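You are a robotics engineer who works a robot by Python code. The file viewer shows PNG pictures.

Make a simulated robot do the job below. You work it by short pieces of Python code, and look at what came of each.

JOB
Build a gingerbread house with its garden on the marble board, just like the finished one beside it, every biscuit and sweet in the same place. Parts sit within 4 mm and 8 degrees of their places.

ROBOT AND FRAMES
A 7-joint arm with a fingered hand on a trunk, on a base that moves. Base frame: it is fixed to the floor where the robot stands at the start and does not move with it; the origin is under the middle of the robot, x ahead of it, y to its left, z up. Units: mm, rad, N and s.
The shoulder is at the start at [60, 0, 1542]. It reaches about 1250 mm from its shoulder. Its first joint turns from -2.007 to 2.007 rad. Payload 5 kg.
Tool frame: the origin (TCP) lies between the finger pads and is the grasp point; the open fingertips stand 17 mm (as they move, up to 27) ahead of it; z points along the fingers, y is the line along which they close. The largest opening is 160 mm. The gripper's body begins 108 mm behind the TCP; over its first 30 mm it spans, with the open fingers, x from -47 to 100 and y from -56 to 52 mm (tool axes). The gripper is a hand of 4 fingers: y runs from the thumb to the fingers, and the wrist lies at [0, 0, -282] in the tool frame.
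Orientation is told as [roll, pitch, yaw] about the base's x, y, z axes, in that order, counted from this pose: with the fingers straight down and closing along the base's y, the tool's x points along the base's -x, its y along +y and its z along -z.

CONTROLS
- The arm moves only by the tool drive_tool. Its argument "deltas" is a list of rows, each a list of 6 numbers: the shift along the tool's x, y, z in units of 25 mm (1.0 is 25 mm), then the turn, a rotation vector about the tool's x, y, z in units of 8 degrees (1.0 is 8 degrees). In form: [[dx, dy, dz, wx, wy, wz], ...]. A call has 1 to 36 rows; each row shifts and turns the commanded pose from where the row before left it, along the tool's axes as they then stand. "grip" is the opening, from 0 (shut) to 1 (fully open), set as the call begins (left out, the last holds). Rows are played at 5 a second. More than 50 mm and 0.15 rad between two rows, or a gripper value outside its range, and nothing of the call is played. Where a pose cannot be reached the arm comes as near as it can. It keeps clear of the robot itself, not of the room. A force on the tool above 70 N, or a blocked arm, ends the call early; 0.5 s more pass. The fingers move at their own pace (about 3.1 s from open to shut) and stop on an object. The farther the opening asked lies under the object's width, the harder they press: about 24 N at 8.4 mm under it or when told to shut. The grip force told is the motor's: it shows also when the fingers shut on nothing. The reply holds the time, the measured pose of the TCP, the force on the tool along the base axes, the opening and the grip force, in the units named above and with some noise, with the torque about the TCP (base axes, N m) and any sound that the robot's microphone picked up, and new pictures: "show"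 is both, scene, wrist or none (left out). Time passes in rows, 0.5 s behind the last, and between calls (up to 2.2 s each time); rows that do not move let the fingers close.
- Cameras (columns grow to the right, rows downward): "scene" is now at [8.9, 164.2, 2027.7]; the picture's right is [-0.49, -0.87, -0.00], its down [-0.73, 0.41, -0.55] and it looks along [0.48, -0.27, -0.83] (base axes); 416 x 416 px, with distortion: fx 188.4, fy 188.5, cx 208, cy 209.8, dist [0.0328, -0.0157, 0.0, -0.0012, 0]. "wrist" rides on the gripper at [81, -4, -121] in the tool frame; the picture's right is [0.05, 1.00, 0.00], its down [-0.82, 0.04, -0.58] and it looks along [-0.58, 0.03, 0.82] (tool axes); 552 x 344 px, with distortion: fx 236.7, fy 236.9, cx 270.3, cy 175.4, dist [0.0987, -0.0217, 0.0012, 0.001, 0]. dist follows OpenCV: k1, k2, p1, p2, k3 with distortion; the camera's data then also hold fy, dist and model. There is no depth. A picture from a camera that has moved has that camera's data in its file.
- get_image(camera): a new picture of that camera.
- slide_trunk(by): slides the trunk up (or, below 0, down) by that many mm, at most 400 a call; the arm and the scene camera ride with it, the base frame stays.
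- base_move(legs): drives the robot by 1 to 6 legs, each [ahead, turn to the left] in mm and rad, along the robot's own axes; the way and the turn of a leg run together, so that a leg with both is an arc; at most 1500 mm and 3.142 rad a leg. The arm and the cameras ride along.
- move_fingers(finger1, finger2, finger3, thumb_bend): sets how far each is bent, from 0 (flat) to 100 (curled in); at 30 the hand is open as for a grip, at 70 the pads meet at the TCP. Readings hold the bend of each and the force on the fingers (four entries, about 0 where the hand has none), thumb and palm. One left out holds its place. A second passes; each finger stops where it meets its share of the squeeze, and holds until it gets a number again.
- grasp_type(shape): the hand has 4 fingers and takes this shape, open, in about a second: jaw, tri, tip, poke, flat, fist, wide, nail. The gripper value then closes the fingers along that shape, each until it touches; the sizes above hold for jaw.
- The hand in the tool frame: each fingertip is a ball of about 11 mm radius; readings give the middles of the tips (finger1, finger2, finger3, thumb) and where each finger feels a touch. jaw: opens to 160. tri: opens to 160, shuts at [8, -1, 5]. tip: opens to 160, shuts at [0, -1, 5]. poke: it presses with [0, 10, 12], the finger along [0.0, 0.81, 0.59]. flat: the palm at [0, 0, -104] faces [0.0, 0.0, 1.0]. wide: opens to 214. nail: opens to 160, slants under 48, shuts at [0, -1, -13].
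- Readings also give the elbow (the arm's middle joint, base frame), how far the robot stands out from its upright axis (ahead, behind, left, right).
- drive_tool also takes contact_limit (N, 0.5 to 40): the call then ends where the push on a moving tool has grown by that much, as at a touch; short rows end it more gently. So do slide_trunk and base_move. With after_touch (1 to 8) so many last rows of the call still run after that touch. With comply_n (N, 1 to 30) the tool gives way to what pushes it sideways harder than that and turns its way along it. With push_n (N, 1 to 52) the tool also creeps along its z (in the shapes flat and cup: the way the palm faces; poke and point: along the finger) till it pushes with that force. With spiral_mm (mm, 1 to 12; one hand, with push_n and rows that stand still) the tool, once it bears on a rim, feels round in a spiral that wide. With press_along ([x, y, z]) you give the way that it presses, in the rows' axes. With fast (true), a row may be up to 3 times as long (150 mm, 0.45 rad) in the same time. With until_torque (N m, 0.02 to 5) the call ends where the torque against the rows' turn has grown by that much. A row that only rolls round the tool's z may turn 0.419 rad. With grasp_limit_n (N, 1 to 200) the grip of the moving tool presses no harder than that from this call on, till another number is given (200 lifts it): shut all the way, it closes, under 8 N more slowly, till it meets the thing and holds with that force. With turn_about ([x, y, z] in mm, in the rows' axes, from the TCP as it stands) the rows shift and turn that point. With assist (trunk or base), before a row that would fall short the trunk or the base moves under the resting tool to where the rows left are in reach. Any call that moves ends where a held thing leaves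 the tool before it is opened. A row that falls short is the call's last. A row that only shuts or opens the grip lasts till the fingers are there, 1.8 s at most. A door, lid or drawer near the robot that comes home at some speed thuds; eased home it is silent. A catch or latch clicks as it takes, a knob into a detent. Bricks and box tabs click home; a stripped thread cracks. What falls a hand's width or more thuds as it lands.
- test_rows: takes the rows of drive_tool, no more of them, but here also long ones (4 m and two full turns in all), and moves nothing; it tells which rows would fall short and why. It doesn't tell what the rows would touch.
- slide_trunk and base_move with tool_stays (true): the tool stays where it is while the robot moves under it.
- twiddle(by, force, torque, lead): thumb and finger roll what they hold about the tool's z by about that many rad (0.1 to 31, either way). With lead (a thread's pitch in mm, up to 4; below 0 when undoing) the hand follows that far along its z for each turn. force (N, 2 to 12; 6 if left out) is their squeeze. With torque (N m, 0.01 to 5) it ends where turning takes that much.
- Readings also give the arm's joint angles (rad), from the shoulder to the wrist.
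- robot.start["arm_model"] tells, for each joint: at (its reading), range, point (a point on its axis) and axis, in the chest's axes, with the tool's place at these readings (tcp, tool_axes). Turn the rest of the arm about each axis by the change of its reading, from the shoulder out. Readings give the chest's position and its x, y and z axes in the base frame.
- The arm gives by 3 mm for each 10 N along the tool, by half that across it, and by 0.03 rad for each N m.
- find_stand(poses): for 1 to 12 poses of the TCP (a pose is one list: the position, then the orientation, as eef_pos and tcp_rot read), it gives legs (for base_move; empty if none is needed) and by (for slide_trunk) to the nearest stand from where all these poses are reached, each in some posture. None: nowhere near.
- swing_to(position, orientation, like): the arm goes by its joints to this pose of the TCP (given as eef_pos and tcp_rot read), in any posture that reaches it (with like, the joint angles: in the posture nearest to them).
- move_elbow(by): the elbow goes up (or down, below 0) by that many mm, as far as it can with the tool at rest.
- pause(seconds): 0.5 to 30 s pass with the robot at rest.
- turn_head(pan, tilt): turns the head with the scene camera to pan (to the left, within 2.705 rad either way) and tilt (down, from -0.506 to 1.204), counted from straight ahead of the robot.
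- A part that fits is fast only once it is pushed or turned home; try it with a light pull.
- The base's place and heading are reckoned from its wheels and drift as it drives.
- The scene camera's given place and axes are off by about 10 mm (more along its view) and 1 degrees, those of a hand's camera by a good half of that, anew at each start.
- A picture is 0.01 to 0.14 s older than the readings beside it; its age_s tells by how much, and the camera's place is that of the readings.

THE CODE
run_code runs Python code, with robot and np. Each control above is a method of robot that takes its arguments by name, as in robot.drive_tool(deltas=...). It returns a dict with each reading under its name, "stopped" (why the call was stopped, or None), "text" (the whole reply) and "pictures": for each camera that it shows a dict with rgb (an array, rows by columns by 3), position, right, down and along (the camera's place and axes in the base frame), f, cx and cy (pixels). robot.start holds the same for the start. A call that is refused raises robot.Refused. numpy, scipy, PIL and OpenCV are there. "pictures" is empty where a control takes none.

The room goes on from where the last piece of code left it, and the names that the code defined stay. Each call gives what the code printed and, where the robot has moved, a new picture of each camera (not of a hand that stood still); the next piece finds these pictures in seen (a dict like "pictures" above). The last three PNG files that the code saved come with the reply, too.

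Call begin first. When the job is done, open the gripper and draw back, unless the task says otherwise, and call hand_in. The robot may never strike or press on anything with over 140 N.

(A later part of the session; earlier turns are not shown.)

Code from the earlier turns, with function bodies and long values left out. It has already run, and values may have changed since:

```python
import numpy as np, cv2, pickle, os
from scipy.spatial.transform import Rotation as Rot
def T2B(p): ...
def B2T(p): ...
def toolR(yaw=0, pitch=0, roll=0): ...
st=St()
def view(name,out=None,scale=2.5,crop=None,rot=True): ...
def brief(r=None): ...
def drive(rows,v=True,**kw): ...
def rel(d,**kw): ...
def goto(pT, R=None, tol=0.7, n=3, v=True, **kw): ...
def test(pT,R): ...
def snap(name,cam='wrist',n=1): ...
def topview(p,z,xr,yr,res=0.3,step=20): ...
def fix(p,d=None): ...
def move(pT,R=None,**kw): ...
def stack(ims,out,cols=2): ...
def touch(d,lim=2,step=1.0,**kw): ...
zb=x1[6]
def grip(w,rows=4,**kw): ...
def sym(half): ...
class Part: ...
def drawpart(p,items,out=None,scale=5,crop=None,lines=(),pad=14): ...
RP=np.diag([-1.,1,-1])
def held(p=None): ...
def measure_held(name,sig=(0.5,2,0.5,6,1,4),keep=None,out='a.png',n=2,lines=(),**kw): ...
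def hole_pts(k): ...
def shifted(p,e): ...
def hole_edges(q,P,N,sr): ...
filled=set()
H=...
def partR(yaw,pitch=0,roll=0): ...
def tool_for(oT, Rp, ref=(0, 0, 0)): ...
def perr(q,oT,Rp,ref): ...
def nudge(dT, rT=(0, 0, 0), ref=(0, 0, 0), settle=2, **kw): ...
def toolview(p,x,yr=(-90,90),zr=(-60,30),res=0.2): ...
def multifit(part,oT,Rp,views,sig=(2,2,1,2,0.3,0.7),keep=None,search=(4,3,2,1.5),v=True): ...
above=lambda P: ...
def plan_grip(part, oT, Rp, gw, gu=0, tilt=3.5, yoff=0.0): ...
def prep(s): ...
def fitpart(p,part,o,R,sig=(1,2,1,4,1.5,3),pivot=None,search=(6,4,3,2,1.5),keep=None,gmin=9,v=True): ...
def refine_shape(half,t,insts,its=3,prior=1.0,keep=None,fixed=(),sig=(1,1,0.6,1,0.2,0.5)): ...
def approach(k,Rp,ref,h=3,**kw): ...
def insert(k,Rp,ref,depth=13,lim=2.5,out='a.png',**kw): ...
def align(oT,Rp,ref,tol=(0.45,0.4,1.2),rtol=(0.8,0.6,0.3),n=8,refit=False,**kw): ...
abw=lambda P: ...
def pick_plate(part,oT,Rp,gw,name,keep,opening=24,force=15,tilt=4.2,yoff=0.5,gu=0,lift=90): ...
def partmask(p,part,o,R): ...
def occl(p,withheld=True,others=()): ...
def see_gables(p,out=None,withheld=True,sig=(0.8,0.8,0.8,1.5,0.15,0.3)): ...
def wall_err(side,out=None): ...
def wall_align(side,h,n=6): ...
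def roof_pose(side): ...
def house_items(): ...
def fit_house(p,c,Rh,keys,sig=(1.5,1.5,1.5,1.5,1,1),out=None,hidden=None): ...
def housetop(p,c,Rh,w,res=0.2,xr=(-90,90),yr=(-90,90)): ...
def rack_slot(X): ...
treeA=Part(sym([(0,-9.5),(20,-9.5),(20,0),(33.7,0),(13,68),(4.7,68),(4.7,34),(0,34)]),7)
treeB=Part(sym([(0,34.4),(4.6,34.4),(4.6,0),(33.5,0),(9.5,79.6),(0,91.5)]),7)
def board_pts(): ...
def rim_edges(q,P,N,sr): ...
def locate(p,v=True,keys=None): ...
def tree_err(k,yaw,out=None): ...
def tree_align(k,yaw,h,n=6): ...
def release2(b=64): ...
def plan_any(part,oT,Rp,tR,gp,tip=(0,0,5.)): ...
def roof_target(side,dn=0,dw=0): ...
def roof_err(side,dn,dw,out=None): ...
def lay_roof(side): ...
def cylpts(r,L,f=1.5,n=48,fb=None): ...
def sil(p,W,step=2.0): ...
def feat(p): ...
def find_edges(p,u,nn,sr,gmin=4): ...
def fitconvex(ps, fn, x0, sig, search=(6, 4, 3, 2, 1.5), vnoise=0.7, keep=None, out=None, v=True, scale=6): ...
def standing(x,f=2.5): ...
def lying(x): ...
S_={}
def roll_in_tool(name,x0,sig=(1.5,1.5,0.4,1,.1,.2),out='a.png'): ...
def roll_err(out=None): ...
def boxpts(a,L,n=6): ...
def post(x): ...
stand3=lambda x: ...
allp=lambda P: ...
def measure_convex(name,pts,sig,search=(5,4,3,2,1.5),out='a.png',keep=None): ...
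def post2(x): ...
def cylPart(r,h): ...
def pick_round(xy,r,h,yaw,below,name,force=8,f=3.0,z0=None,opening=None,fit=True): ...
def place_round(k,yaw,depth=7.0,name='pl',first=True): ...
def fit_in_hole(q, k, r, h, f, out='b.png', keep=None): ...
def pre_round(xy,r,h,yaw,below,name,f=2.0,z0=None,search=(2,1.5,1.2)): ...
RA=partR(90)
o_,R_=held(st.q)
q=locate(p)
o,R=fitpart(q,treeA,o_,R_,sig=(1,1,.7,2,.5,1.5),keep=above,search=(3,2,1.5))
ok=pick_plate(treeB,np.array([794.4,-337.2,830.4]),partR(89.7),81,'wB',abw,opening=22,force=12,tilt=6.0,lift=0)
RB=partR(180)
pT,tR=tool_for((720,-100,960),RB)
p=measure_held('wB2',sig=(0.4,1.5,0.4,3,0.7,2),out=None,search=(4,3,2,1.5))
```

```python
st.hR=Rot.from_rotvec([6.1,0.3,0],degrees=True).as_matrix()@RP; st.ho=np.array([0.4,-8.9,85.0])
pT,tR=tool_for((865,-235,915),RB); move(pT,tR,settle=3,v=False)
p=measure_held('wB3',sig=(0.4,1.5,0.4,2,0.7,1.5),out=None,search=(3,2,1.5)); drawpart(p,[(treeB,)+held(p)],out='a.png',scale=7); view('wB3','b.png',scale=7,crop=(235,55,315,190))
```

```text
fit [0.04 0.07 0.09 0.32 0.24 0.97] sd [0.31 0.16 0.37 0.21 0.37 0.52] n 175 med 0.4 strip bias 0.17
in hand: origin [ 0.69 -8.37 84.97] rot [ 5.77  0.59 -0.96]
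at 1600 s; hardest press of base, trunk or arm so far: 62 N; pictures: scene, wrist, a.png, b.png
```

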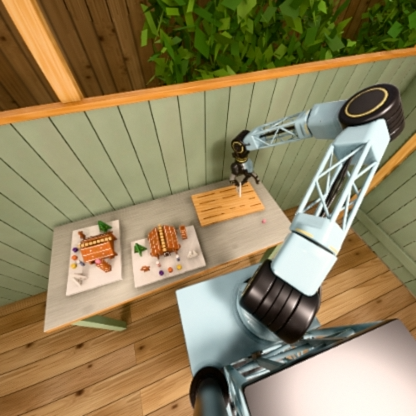

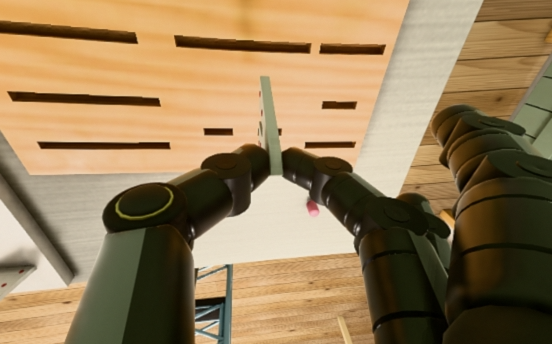

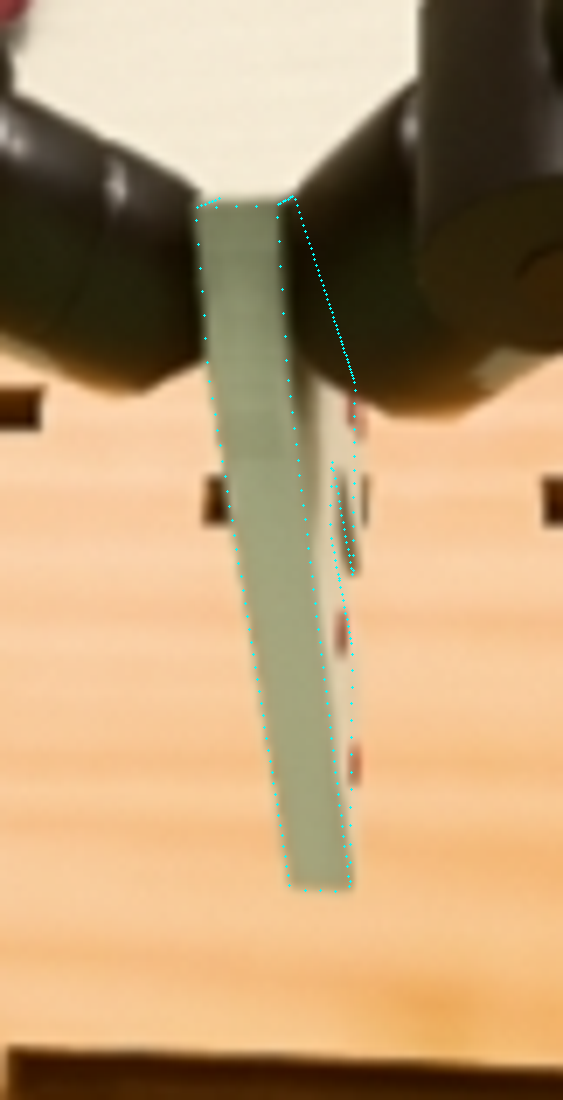

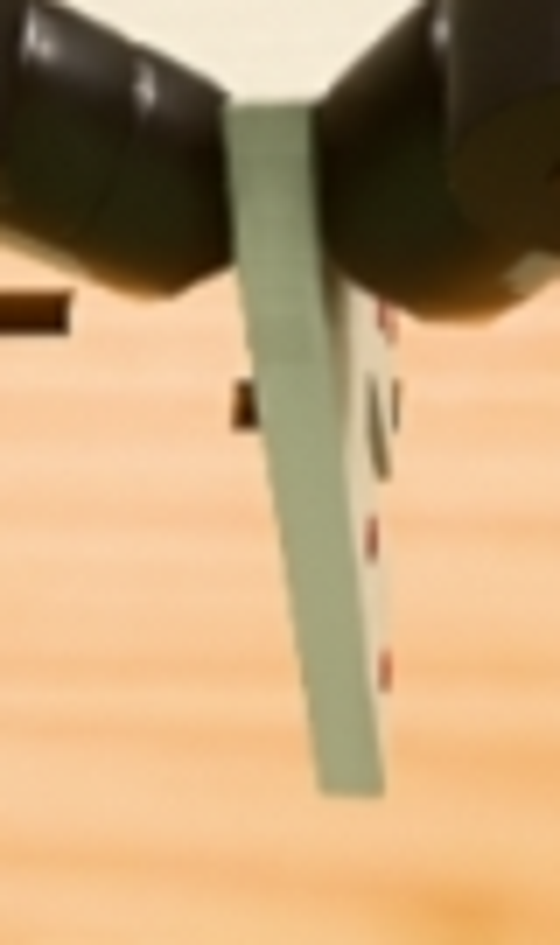

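```python
st.hR=Rot.from_rotvec([6.05,0.5,-0.2],degrees=True).as_matrix()@RP; st.ho=np.array([0.6,-8.8,85.0])
drawpart(p,[(treeB,)+held(p)],out='c.png',scale=7)
move((800,-100,1070),v=False); move((660,60,1070),v=False)
pT,tR=tool_for((*H['white'][:2],zb+100),RB); print(pT, test(pT,tR)[:120]); move(pT,tR,settle=3)
e,er=tree_err('white',180,out='a.png'); view('t','b.png',scale=2)
```

```text
[ 587.56  135.41 1025.85] every row is in reach
fingertips at the last pose, as now bent (base frame): [[590.0, -191.0, 1032.0], [593.0, -103.0, 1
T [ 586.8  138.1 1025.7] rpy [  6.1  -0.6 179.5] F [-0.1  0.6 -0.4] Tq [-0.    0.01 -0.02] w 4.4 gf 12.0 ff [0.0, 10.9, 0.0, 0.0, 10.9, 0.0] ['touch: [-, [0.3, 2.9, 4.3], -, [0.5, -5.1, 4.5]]']
  A [586.24 135.39 885.47] [-0.01 -0.95  0.23] 127 err [ -0.63  -1.77 -99.82] [ 0.09 -0.08  0.38]
at 1606 s; hardest press of base, trunk or arm so far: 62 N; pictures: scene, wrist, c.png, a.png, b.png
```

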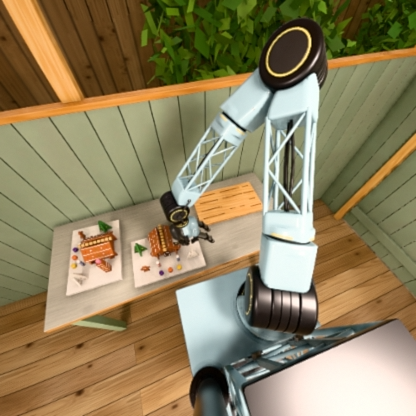

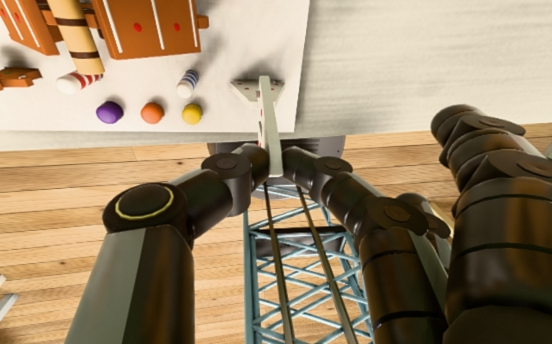

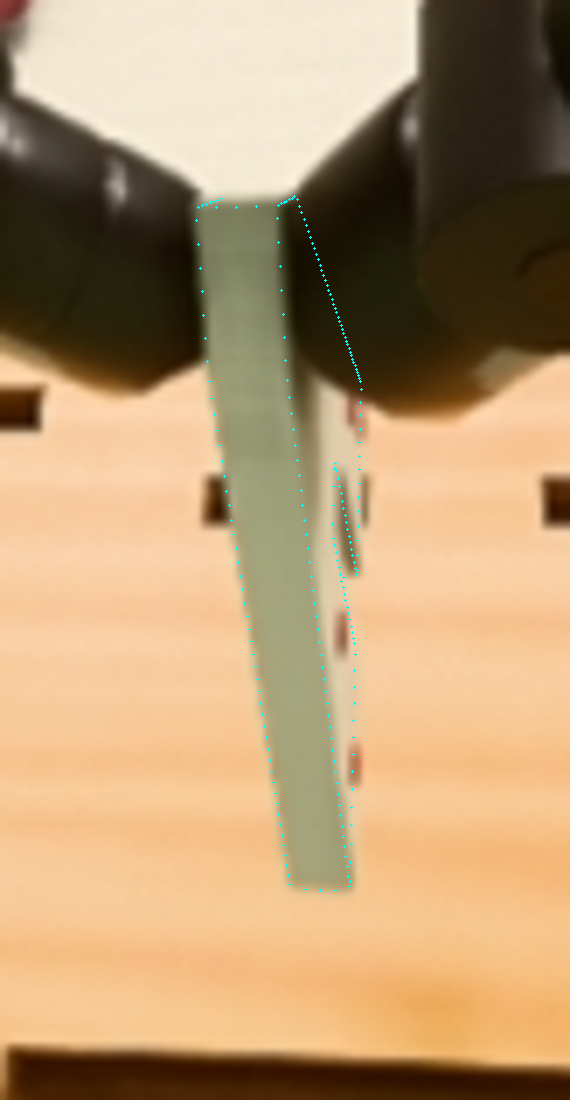

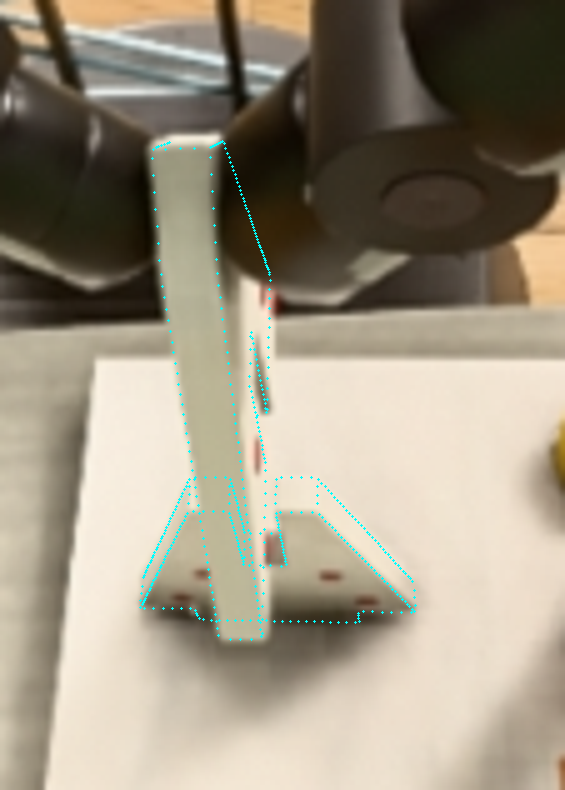

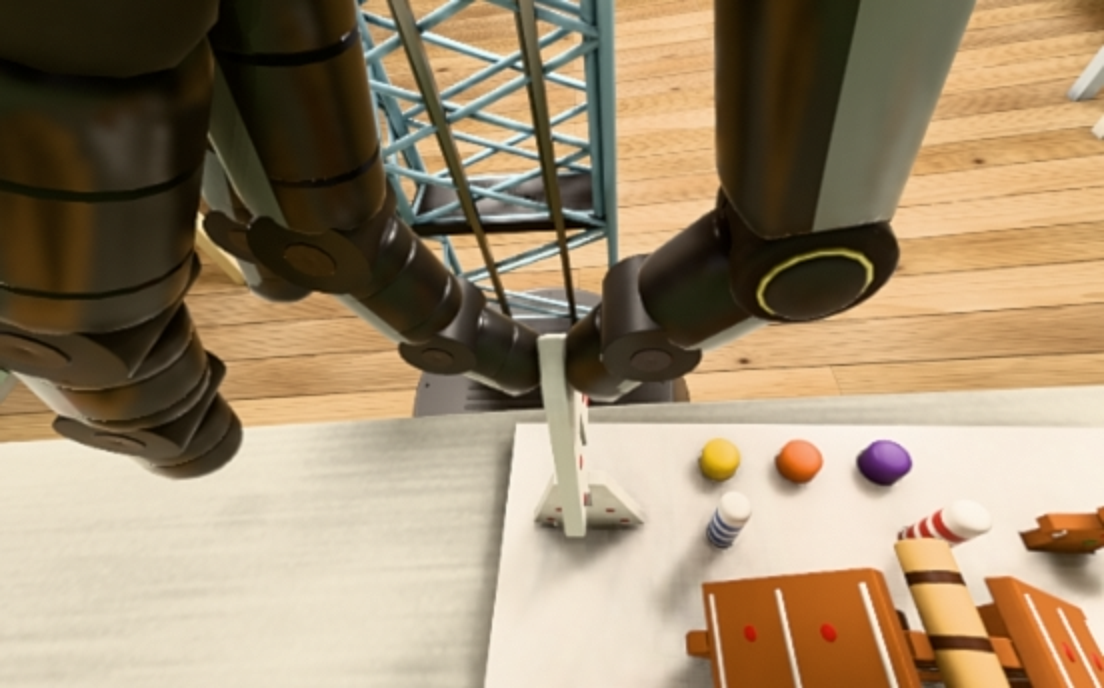

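```python
ok=tree_align('white',180,76); print(ok)
e,er=tree_err('white',180,out='a.png'); view('t','b.png',scale=7,crop=(220,55,320,190))
```

```text
A [586.23 135.4  885.47] [-0.01 -0.95  0.23] 125 err [ -0.63  -1.77 -99.82] [ 0.1  -0.08  0.38]
  A [586.52 135.35 885.47] [-0.   -0.66  0.17] 133 err [ -0.84  -0.3  -78.83] [ 0.03 -0.19  0.24]
  A [586.52 135.38 885.44] [-0.   -0.79  0.19] 131 err [ -0.18   0.06 -78.21] [-0.03 -0.12  0.26]
  A [586.34 135.27 885.47] [ 0.02 -0.89  0.19] 136 err [  0.2    0.02 -75.3 ] [-0.04 -0.05 -0.23]
True
  A [586.35 135.28 885.47] [ 0.02 -0.87  0.21] 137 err [  0.21   0.03 -75.3 ] [-0.04 -0.05 -0.23]
at 1609 s; hardest press of base, trunk or arm so far: 62 N; pictures: scene, wrist, a.png, b.png
```

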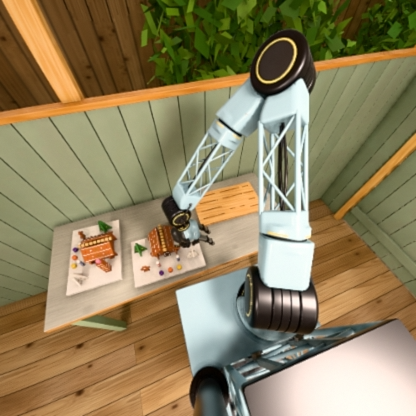

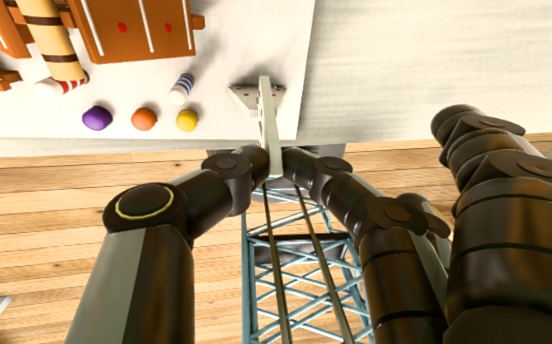

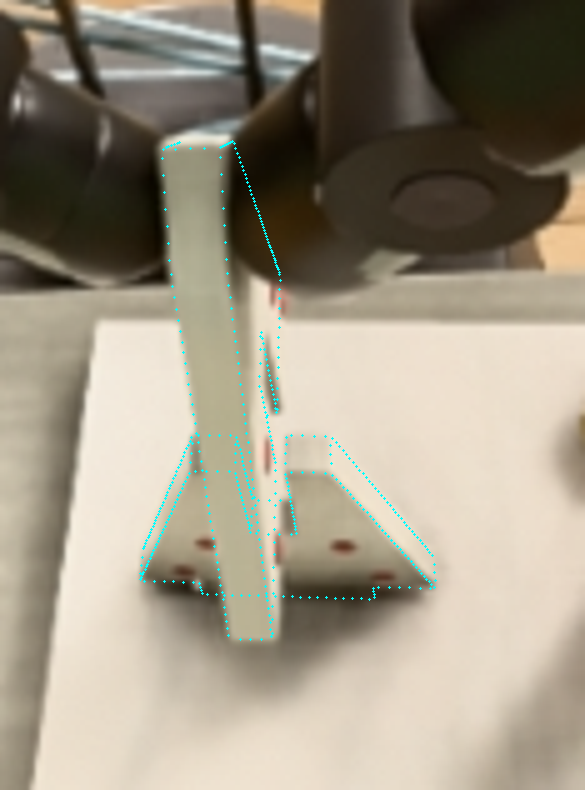

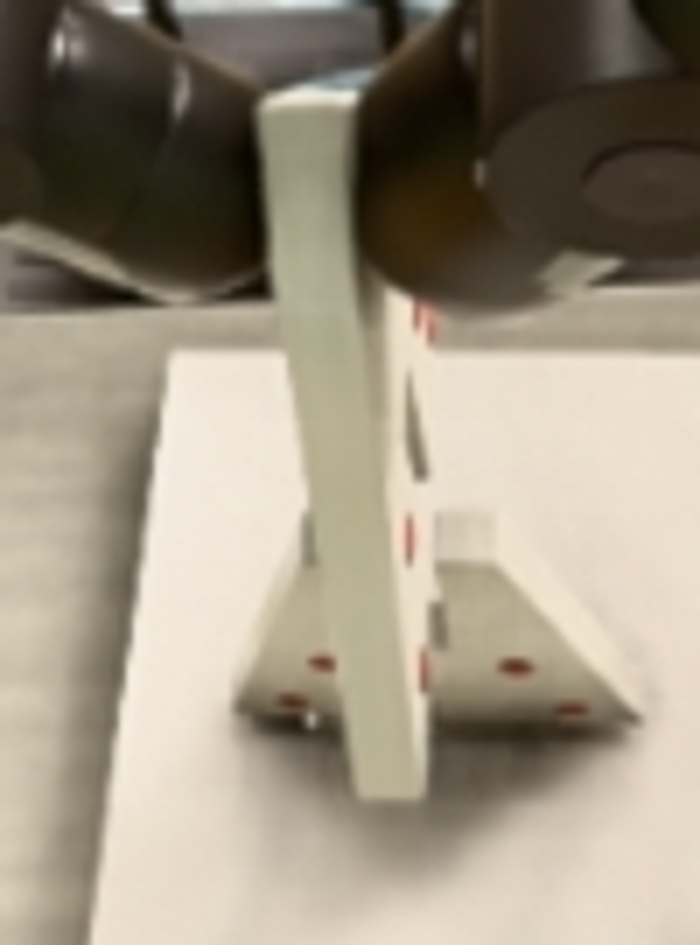

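```python
r=touch((0,0,-33),lim=2,step=1.5)
e,er=tree_err('white',180,out='a.png')
```

```text
T [586.  137.6 968.5] rpy [   6.    -0.6 -179.9] F [0.2 0.2 0.6] Tq [0.01 0.03 0.02] w 4.4 gf 12.2 ff [0.0, 11.0, 0.0, 0.0, 10.9, 0.0] ['touch: [-, [0.3, 3.3, 4.7], -, [-0.8, -5.8, 4.0]]']
  A [586.35 135.44 885.51] [ 0.02 -0.73  0.37] 136 err [ -0.1   -1.07 -42.51] [ 0.03 -0.11 -0.18]
at 1614 s; hardest press of base, trunk or arm so far: 62 N; pictures: scene, wrist, a.png
```

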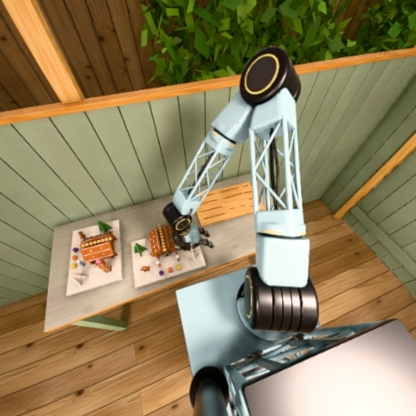

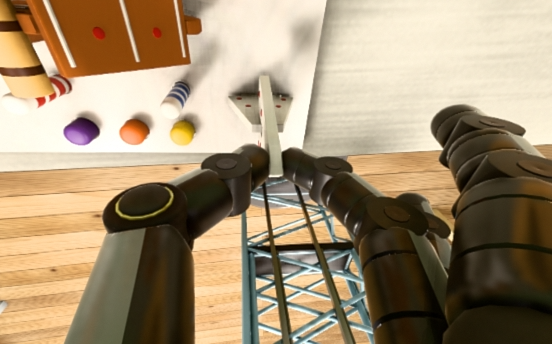

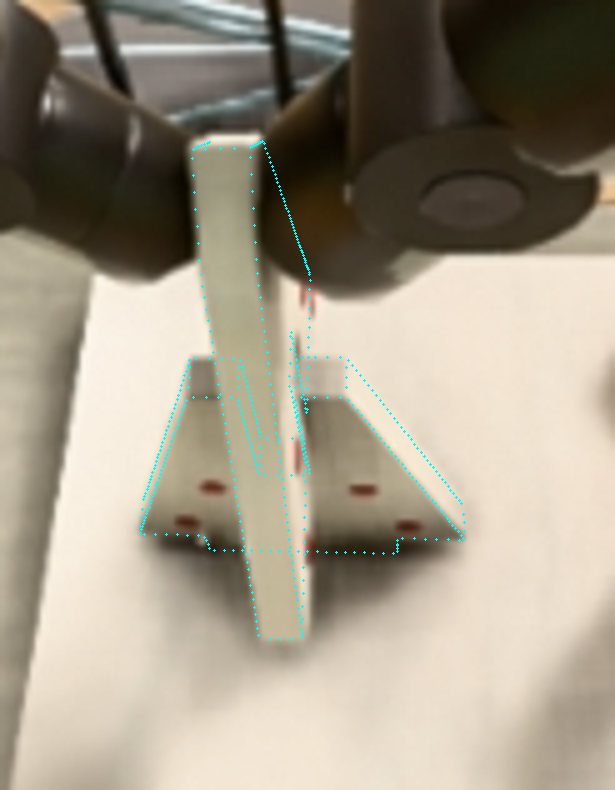

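```python
nudge((0,-0.8,0),v=False)
e,er=tree_err('white',180)
r=touch((0,0,-17),lim=2,step=1.0)
e,er=tree_err('white',180,out='b.png')
if not r['stopped']:
    nudge((e[0]*.6,e[1]*.6,0),v=False)
    r=touch((0,0,e[2]-3),lim=2.5,step=1.0)
    e,er=tree_err('white',180,out='a.png')
```

```text
A [586.89 135.19 885.47] [ 0.06 -0.33  0.2 ] 128 err [ -0.01   0.25 -42.1 ] [-0.12 -0.08 -0.35]
T [586.6 135.1 950.4] rpy [   6.1   -0.6 -179.9] F [ 0.1 -1.8 -0.4] Tq [ 0.02 -0.01  0.01] w 4.4 gf 12.0 ff [0.1, 10.9, 0.0, 0.0, 10.8, 0.0] ['touch: [-, [-0.3, 3.1, 5.2], -, [0.7, -5.6, 3.3]]']
  A [586.36 135.19 885.53] [ 0.1  -0.69  0.31] 141 err [  0.14   0.62 -24.73] [ 0.06 -0.14 -0.18]
T [588.3 136.1 926.9] rpy [   6.    -0.6 -179.9] F [ 0.6 -0.9  0.4] Tq [-0.01 -0.03  0.01] w 4.4 gf 12.2 ff [0.1, 12.0, 0.1, 0.0, 11.2, 0.0] ['touch: [-, [0.4, 3.6, 6.7], -, [-0.2, -5.2, 3.6]]', "stopped in row 26: the force on the tool changed by as much as was asked; the commanded pose now lies on the row's line, as far along as the tool got"]
  A [586.12 135.44 885.58] [ 0.05 -1.    0.16] 105 err [-0.57 -0.23 -2.06] [-0.03 -0.18 -0.24]
at 1625 s; hardest press of base, trunk or arm so far: 62 N; pictures: scene, wrist, b.png, a.png
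```

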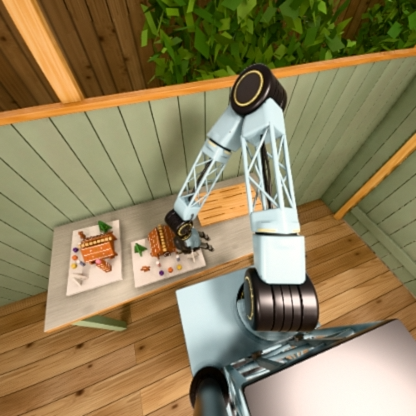

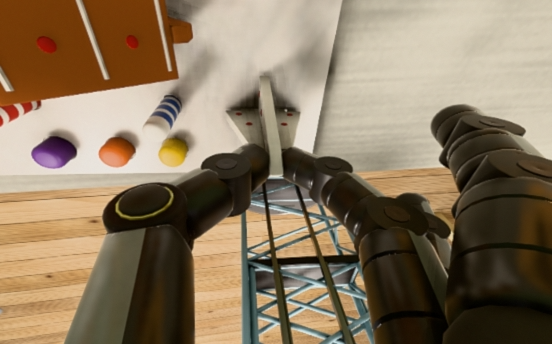

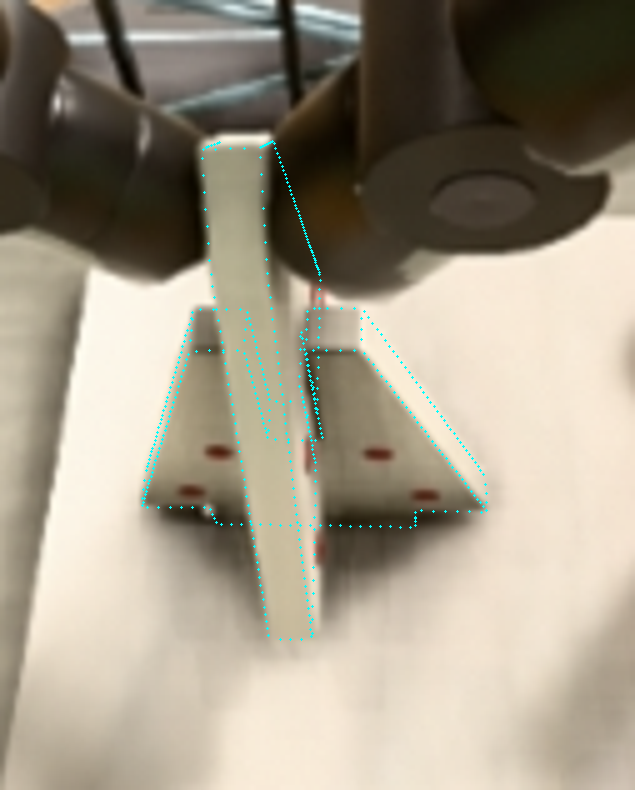

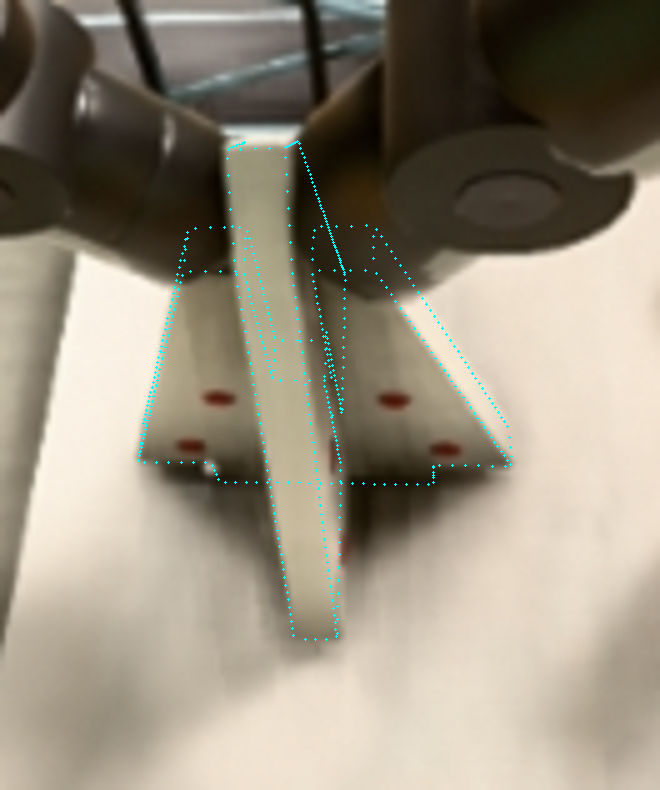

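```python
nudge((-0.4,0,0.9),v=False); print(st.r['bend'])
release2(64)
brief(st.r)
rel((0,0,8),step=2); grip(24); rel((0,0,40),step=10,settle=2)
p=occl(fix(snap('wB5',n=2)),False); q=locate(p)
oA,RA_=fitpart(q,treeA,T2B(H['white'][:2]+(zb,)),partR(90),sig=(1,1,.7,2,.5,1.5),keep=above,search=(3,2,1.5)); print(B2T(oA),B2T(Rot.from_matrix(RA_@partR(90).T).as_rotvec(degrees=True)))
oB,RB_=fitpart(q,treeB,T2B(H['white'][:2]+(zb,)),partR(180),sig=(1,1,1,2,.5,1.5),search=(3,2,1.5)); print(B2T(oB),B2T(Rot.from_matrix(RB_@partR(180).T).as_rotvec(degrees=True)))
drawpart(q,[(treeA,oA,RA_),(treeB,oB,RB_)],out='a.png',scale=7)
```

```text
[27.0, 70.0, 27.0, 68.0]
T [586.1 136.2 927.2] rpy [   6.    -0.6 -179.9] F [ 0.1 -0.  -0.1] Tq [-0.04  0.01  0.02] w 108.3 gf 0.1 ff [0.1, 0.1, 0.1, 0.1, 0.1, 0.0] 
[[29.7, 95.7, 4.1], [-0.3, 21.2, 6.1], [-29.7, 95.3, 4.5], [0.8, -24.7, 4.2]]
T [586.1 136.2 927.2] rpy [   6.    -0.6 -179.9] F [ 0.1 -0.  -0.1] Tq [-0.04  0.01  0.02] w 108.3 gf 0.1 ff [0.1, 0.1, 0.1, 0.1, 0.1, 0.0] 
T [586.5 136.7 936.6] rpy [   6.    -0.5 -179.9] F [ 0.5  0.1 -0.5] Tq [-0.01 -0.    0.01] w 108.3 gf 0.1 ff [0.1, 0.0, 0.0, 0.1, 0.0, 0.0] 
T [586.4 136.6 936.5] rpy [   6.    -0.5 -179.9] F [-0.4 -0.3  0.6] Tq [-0.03  0.01  0.  ] w 24.1 gf 0.1 ff [0.1, 0.0, 0.0, 0.0, 0.0, 0.0] 
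T [588.3 136.6 975.1] rpy [   6.1   -0.6 -179.9] F [-0.3 -0.2 -0.1] Tq [-0.02 -0.02 -0.02] w 24.1 gf 0.1 ff [0.0, 0.0, 0.1, 0.0, 0.0, 0.0] 
locate [-0.68 -0.28  0.46] n 0 59 med 0.07
fit [ 0.09  0.51  0.1  -0.56 -0.12  0.25] sd [0.36 0.68 0.66 0.59 0.33 0.94] n 184 med 0.3 strip bias 0.03
[586.92 135.29 840.5 ] [ 0.12 -0.56  0.25]
fit [ 0.05 -0.02  0.14  0.25  0.11  0.8 ] sd [0.45 0.36 0.97 0.29 0.46 0.67] n 158 med 0.45 strip bias 0.09
[587.38 135.22 840.53] [-0.25 -0.11  0.8 ]
at 1632 s; hardest press of base, trunk or arm so far: 62 N; pictures: scene, wrist, a.png
```

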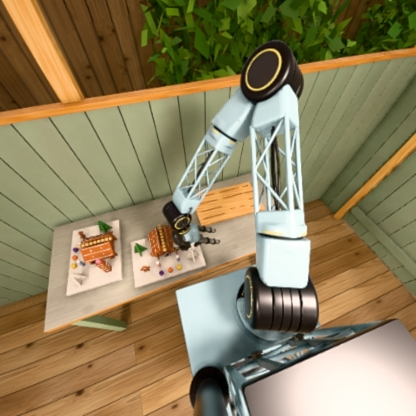

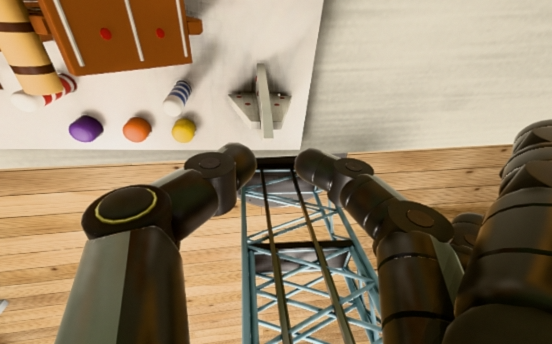

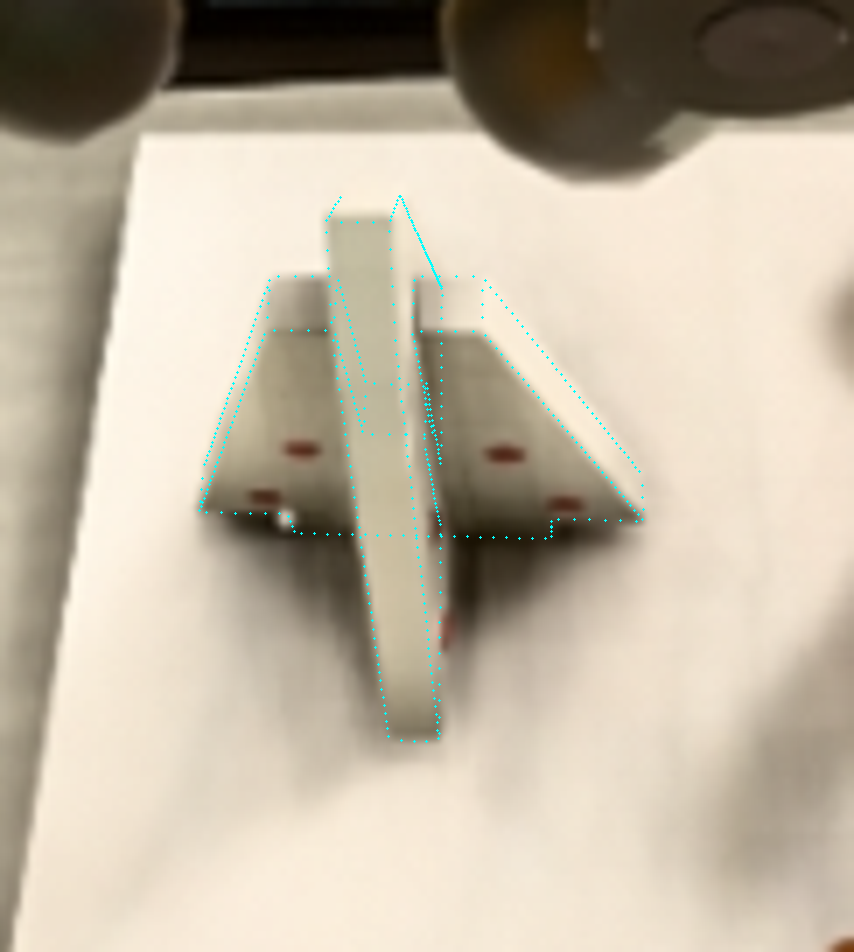

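```python
move((610,130,1020),v=False); move((714.6,150.5,1030),toolR(180),v=False); goto((714.6,150.5,1000),toolR(180)); drive([[0]*6]*2,v=False)
pa=fix(snap('ct0',n=3))
goto((714.6,150.5,1000),toolR(90)); drive([[0]*6]*2,v=False)
pb=fix(snap('ct1',n=3))
ims=[topview(locate(occl(p,False)),947,(692,738),(128,174),res=0.08,step=5) for p in(pa,pb)]
stack(ims,'a.png'); view('ct1','b.png',scale=2)
```

```text
T [713.2 149.1 999.5] rpy [  0.1  -0.3 179.8] F [ 0.2 -0.3  0.2] Tq [-0.    0.01  0.01] w 24.1 gf 0.1 ff [0.1, 0.1, 0.0, 0.0, 0.1, 0.0] 
T [ 714.   150.1 1000. ] rpy [-0.   0.  89.9] F [-0.4 -0.2 -0.3] Tq [-0.01  0.02 -0.03] w 24.1 gf 0.0 ff [0.0, 0.1, 0.0, 0.0, 0.0, 0.0] 
locate [1.43 0.65 0.64] n 0 55 med 0.14
locate [-0.11  1.14  0.19] n 0 96 med 0.1
at 1643 s; hardest press of base, trunk or arm so far: 62 N; pictures: scene, wrist, a.png, b.png
```

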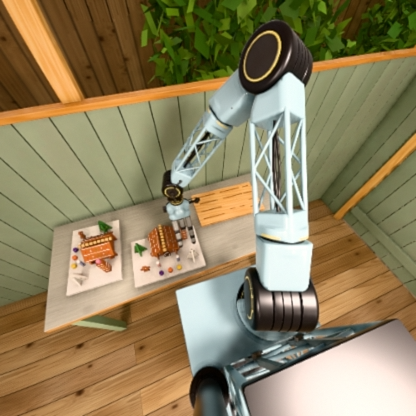

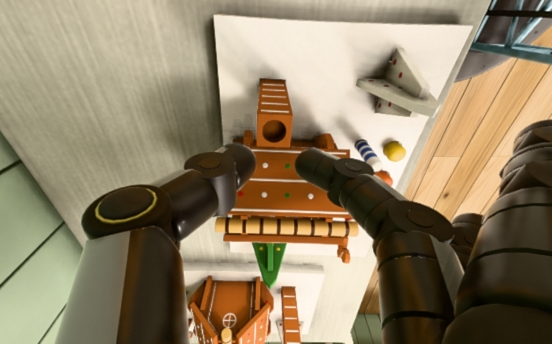

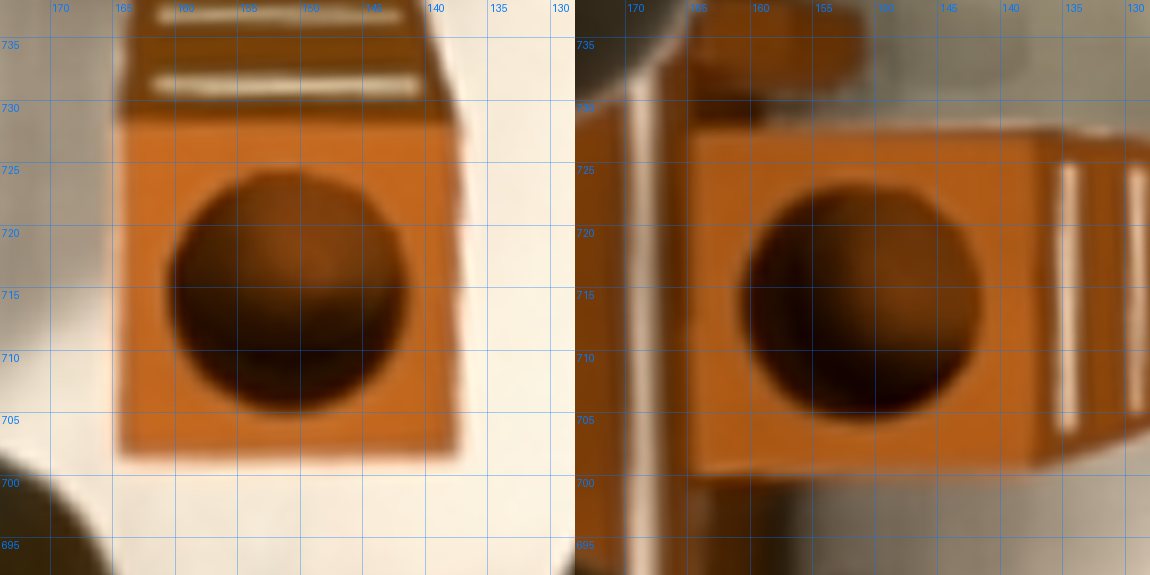

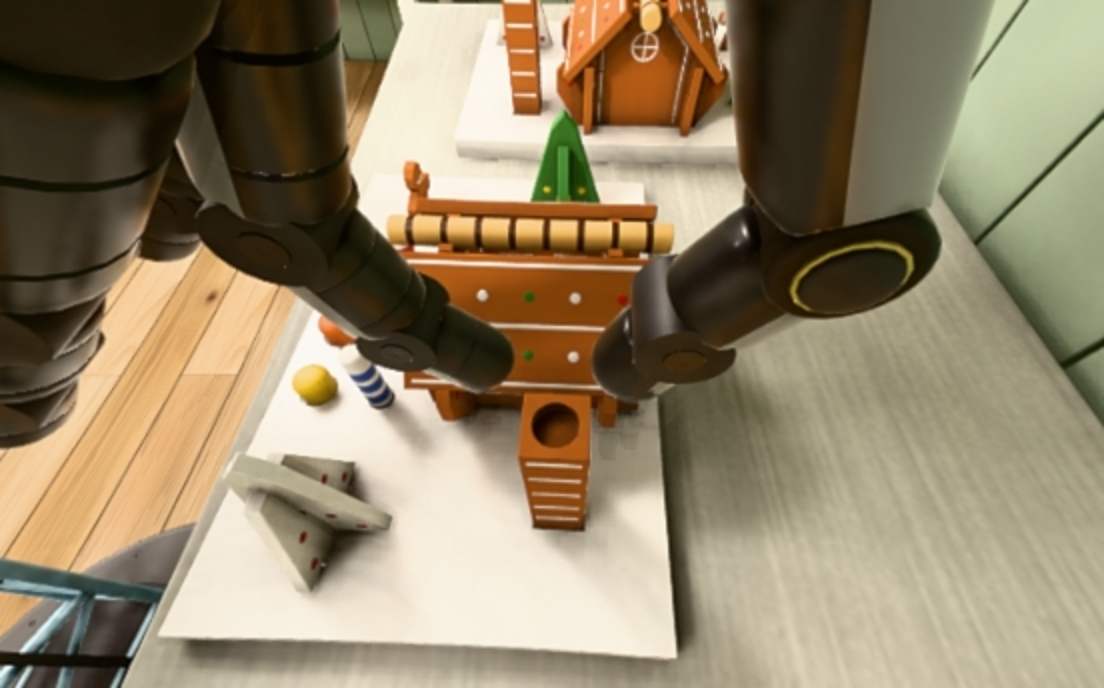

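```python
chimP=Part(sym([(13.6,0),(13.6,106.6)]),27.2)
for p in (pa,pb):
    q=locate(occl(p,False),v=False); o,R=fitpart(q,chimP,T2B((714.4,151,zb)),partR(90),sig=(.7,.7,.5,.7,.7,1),keep=lambda P:P[:,2]>3,search=(3,2,1.5)); print(B2T(o),B2T(o+R@[0,0,106.6]),B2T(Rot.from_matrix(R@partR(90).T).as_rotvec(degrees=True)))
move((714,140,1030),v=False); move((690,-250,1000),v=False); grip(34); goto((671.7,-333,920),toolR(90)); drive([[0]*6]*2,v=False); p0=fix(snap('pk0',n=2))
goto((671.7,-333,875),toolR(90)); drive([[0]*6]*2,v=False); p1=occl(fix(snap('pk1',n=2)),False)
xo=fitconvex([p0,p1],standing,np.r_[S_['pink'][:2],820.7,8.9,25],np.array([2,2,.3,.3,1.0]),out='b.png',scale=8); view('pk1','c.png',scale=2)
```

```text
fit [-0.05 -0.24 -0.05  0.07 -0.05  0.12] sd [0.4  0.58 0.47 0.34 0.26 0.72] n 137 med 0.16 strip bias -0.16
[714.64 150.95 840.34] [714.77 150.85 946.94] [0.05 0.07 0.12]
fit [-0.04  0.21  0.04 -0.09 -0.04 -0.08] sd [0.59 0.39 0.48 0.24 0.37 0.75] n 137 med 0.15 strip bias 0.03
[714.19 150.96 840.44] [714.03 150.88 947.04] [ 0.04 -0.09 -0.08]
T [ 690.6 -249.8 1000. ] rpy [ 0.1 -0.1 89.8] F [ 0.2 -0.2  0.3] Tq [ 0.04 -0.04 -0.01] w 33.5 gf 0.1 ff [0.0, 0.0, 0.1, 0.0, 0.1, 0.0] 
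T [ 671.6 -333.3  920.1] rpy [ 0.1 -0.1 89.9] F [ 0.1  0.  -0.1] Tq [ 0.01  0.01 -0.02] w 33.5 gf 0.1 ff [0.0, 0.1, 0.1, 0.1, 0.0, 0.0] 
T [ 671.1 -331.1  875.3] rpy [ 0.1 -0.1 89.8] F [-0.3  0.1 -0.1] Tq [-0.01 -0.03 -0.06] w 33.6 gf 0.1 ff [0.1, 0.0, 0.0, 0.0, 0.1, 0.0] 
fit [ 671.42 -332.01  820.71    8.86   24.91] sd [0.5  0.58 0.3  0.14 0.74] med 0.13
at 1655 s; hardest press of base, trunk or arm so far: 62 N; pictures: scene, wrist, b.png, c.png
```

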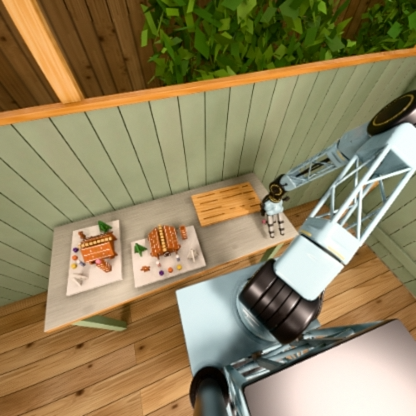

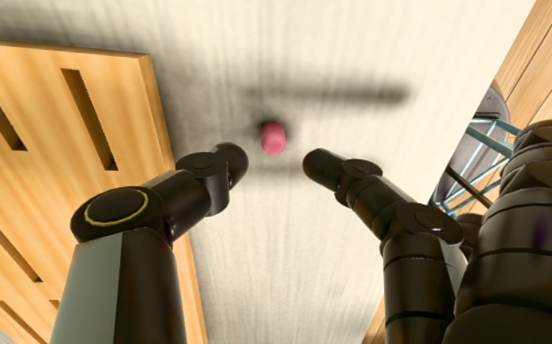

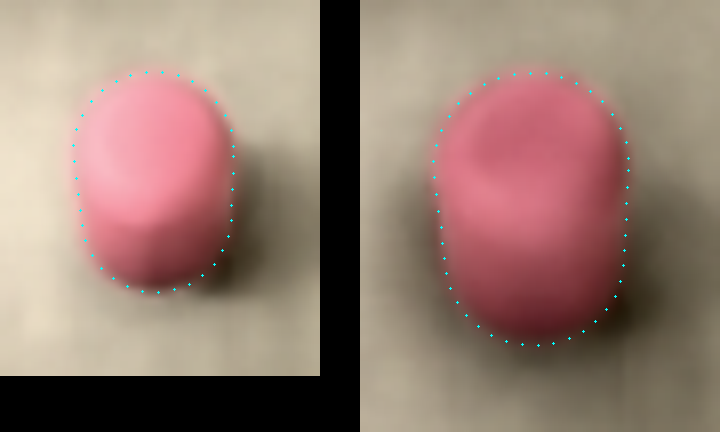

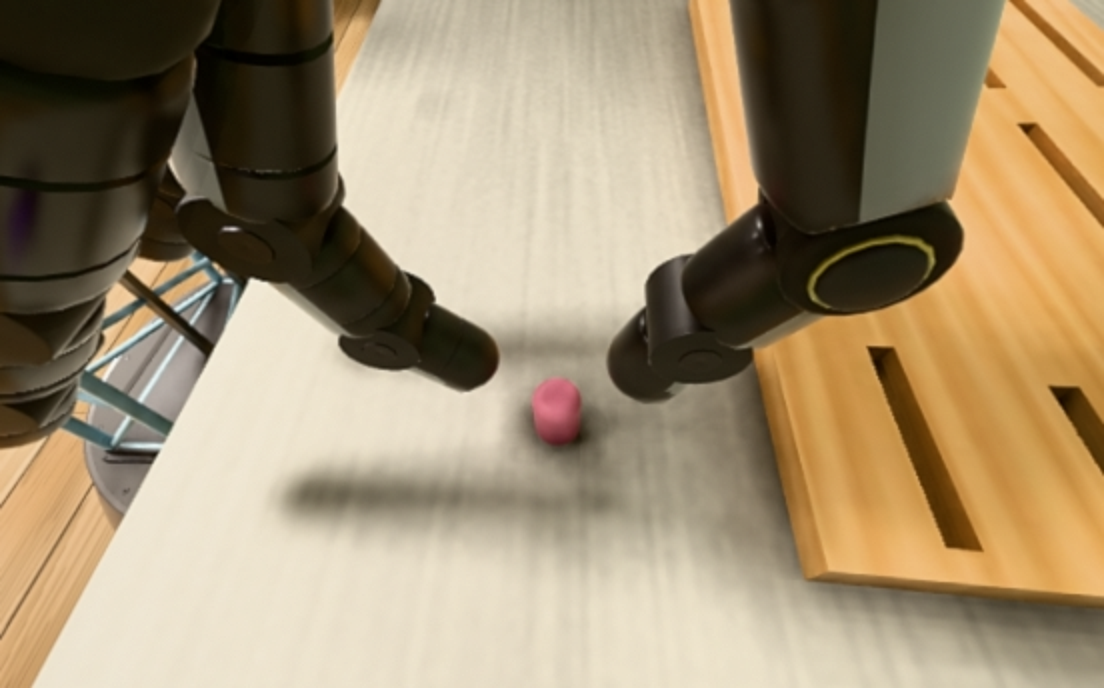

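```python
pre_round(xo[:2],8.86,24.9,90,7.0,'pk',f=2.5,search=(3,2,1.5))
r=grip(4,grasp_limit_n=8)
rel((0,0,8),step=3,v=False); rel((0,0,40),step=10,settle=2)
move((680,-200,1000),settle=3,v=False)
measure_convex('pk3',st.cyl,np.array([.7,1,.4,3,.5,.01]),out='c.png',search=(4,3,2,1.5))
```

```text
T [ 672.7 -333.3  845.1] rpy [ 0.1 -0.1 90.3] F [-0.3 -0.2 -0.1] Tq [ 0.04 -0.01 -0.01] w 33.6 gf 0.0 ff [0.0, 0.0, 0.0, 0.0, 0.0, 0.0] 
fit [ 671.33 -332.57  820.71    8.9    24.94] sd [0.67 0.78 0.2  0.08 0.28] med 0.17
rel [-0.59  1.34 24.42] plan [ 0.   0.5 23. ]
fit [ 670.76 -332.52  820.7     8.85   24.9 ] sd [0.68 0.8  0.2  0.09 0.28] med 0.16
rel [ 0.3   0.33 23.01] plan [ 0.   0.5 23. ]
T [ 671.2 -332.3  843.6] rpy [ 0.2 -0.2 90.3] F [ 0.2 -0.1 -0. ] Tq [-0.03 -0.    0.01] w 14.9 gf 8.1 ff [0.1, 6.7, 0.0, 0.0, 6.8, 0.0] ['touch: [-, [0.1, 8.5, 6.3], -, [0.0, -8.8, 3.9]]']
T [ 671.6 -332.9  891.9] rpy [ 0.  -0.1 90.4] F [-0.  -0.1 -0.2] Tq [ 0.03 -0.01 -0.03] w 14.9 gf 8.3 ff [0.1, 6.8, 0.0, 0.0, 6.9, 0.0] ['touch: [-, [-0.4, 9.8, 5.8], -, [0.4, -8.6, 3.6]]']
fit [-0.12  0.12 -0.03  1.18  0.   -0.  ] sd [0.25 0.21 0.35 1.   0.45 0.01] med 0.08
in hand: origin [ 0.18  0.25 22.98] rot [ 1.18  0.   -0.  ]
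at 1669 s; hardest press of base, trunk or arm so far: 62 N; pictures: scene, wrist, b.png, c.png
```

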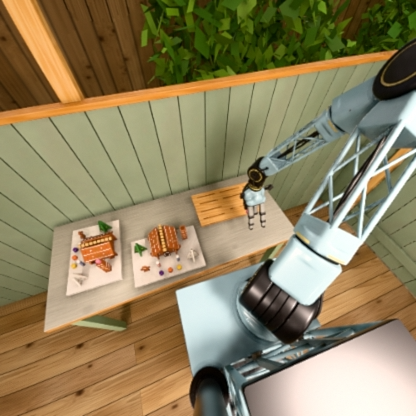

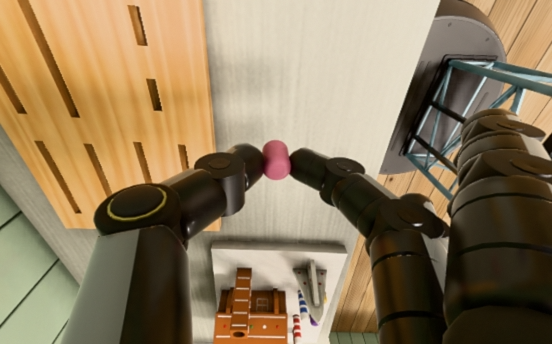

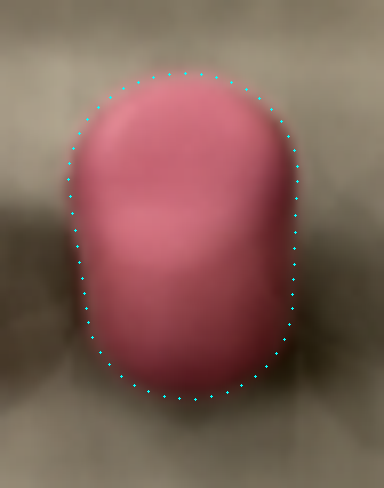

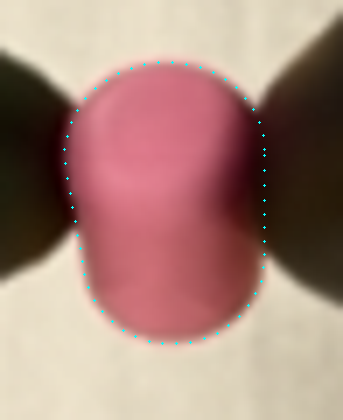

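```python
RK=partR(90)
def chim_err(out=None):
    p=fix(snap('t',n=2)); q=occl(p)
    o,R=fitpart(q,chimP,T2B((714.3,150.95,zb)),partR(90),sig=(.9,.9,.4,.2,.2,.5),keep=lambda P:P[:,2]>3,search=(3,2,1.5),v=False)
    c=B2T(o+R@[0,0,106.6]); e,er=perr(p,c,RK,(0,0,0)); print('  top',c,int(st.dbg[2].sum()),'err',e,er)
    if out: drawpart(q,[(chimP,o,R)],out,scale=7,lines=[[T2B(c+[9.8*np.cos(t),9.8*np.sin(t),0]) for t in np.linspace(0,6.3,30)],[held(p)[0]+held(p)[1]@[8.86*np.cos(t),8.86*np.sin(t),0] for t in np.linspace(0,6.3,30)]])
    return e,er
move((700,0,1030),v=False); move((714.3,151,1030),v=False)
pT,tR=tool_for((714.3,151,947+22),RK); move(pT,tR,settle=3)
e,er=chim_err('b.png')
measure_convex('pk4',st.cyl,np.array([.3,.4,.2,1,.3,.01]),out='c.png',search=(2,1.5))
for i in range(10):
    e,er=chim_err(); e[2]+=3.5
    if abs(e[0])<0.4 and abs(e[1])<0.4 and abs(e[2])<1.3: print('aligned'); break
    nudge(e*np.where(np.abs(e)>1.5,0.85,0.55),er*[1,1,0]*(np.abs(er)>0.4)*0.9,step=3)
e,er=chim_err('a.png')
```

```text
T [716.1 150.9 991.6] rpy [ 1.   0.3 90.2] F [ 0.2 -0.3 -0.6] Tq [ 0.02 -0.03 -0.01] w 14.5 gf 7.6 ff [0.0, 6.7, 0.1, 0.0, 6.6, 0.1] ['touch: [-, [0.3, 9.4, 5.7], -, [0.1, -8.7, 4.4]]']
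  top [715.54 150.26 946.98] 117 err [  0.03  -0.3  -21.62] [ 0.26  0.21 -0.24]
fit [ 0.04  0.11 -0.03 -0.02  0.09  0.  ] sd [0.17 0.21 0.19 0.84 0.29 0.01] med 0.24
in hand: origin [ 0.26  0.37 22.95] rot [ 1.16  0.09 -0.  ]
  top [715.54 150.25 946.98] 117 err [  0.15  -0.24 -21.65] [ 0.35  0.18 -0.24]
  top [713.86 150.48 946.98] 116 err [ 0.07 -1.03 -5.86] [ 0.34  0.29 -0.3 ]
  top [713.66 150.8  947.04] 115 err [ 0.1  -0.19 -4.5 ] [ 0.27  0.23 -0.25]
aligned
  top [713.66 150.79 947.04] 115 err [ 0.11 -0.2  -4.5 ] [ 0.27  0.23 -0.25]
at 1676 s; hardest press of base, trunk or arm so far: 62 N; pictures: scene, wrist, b.png, c.png, a.png
```

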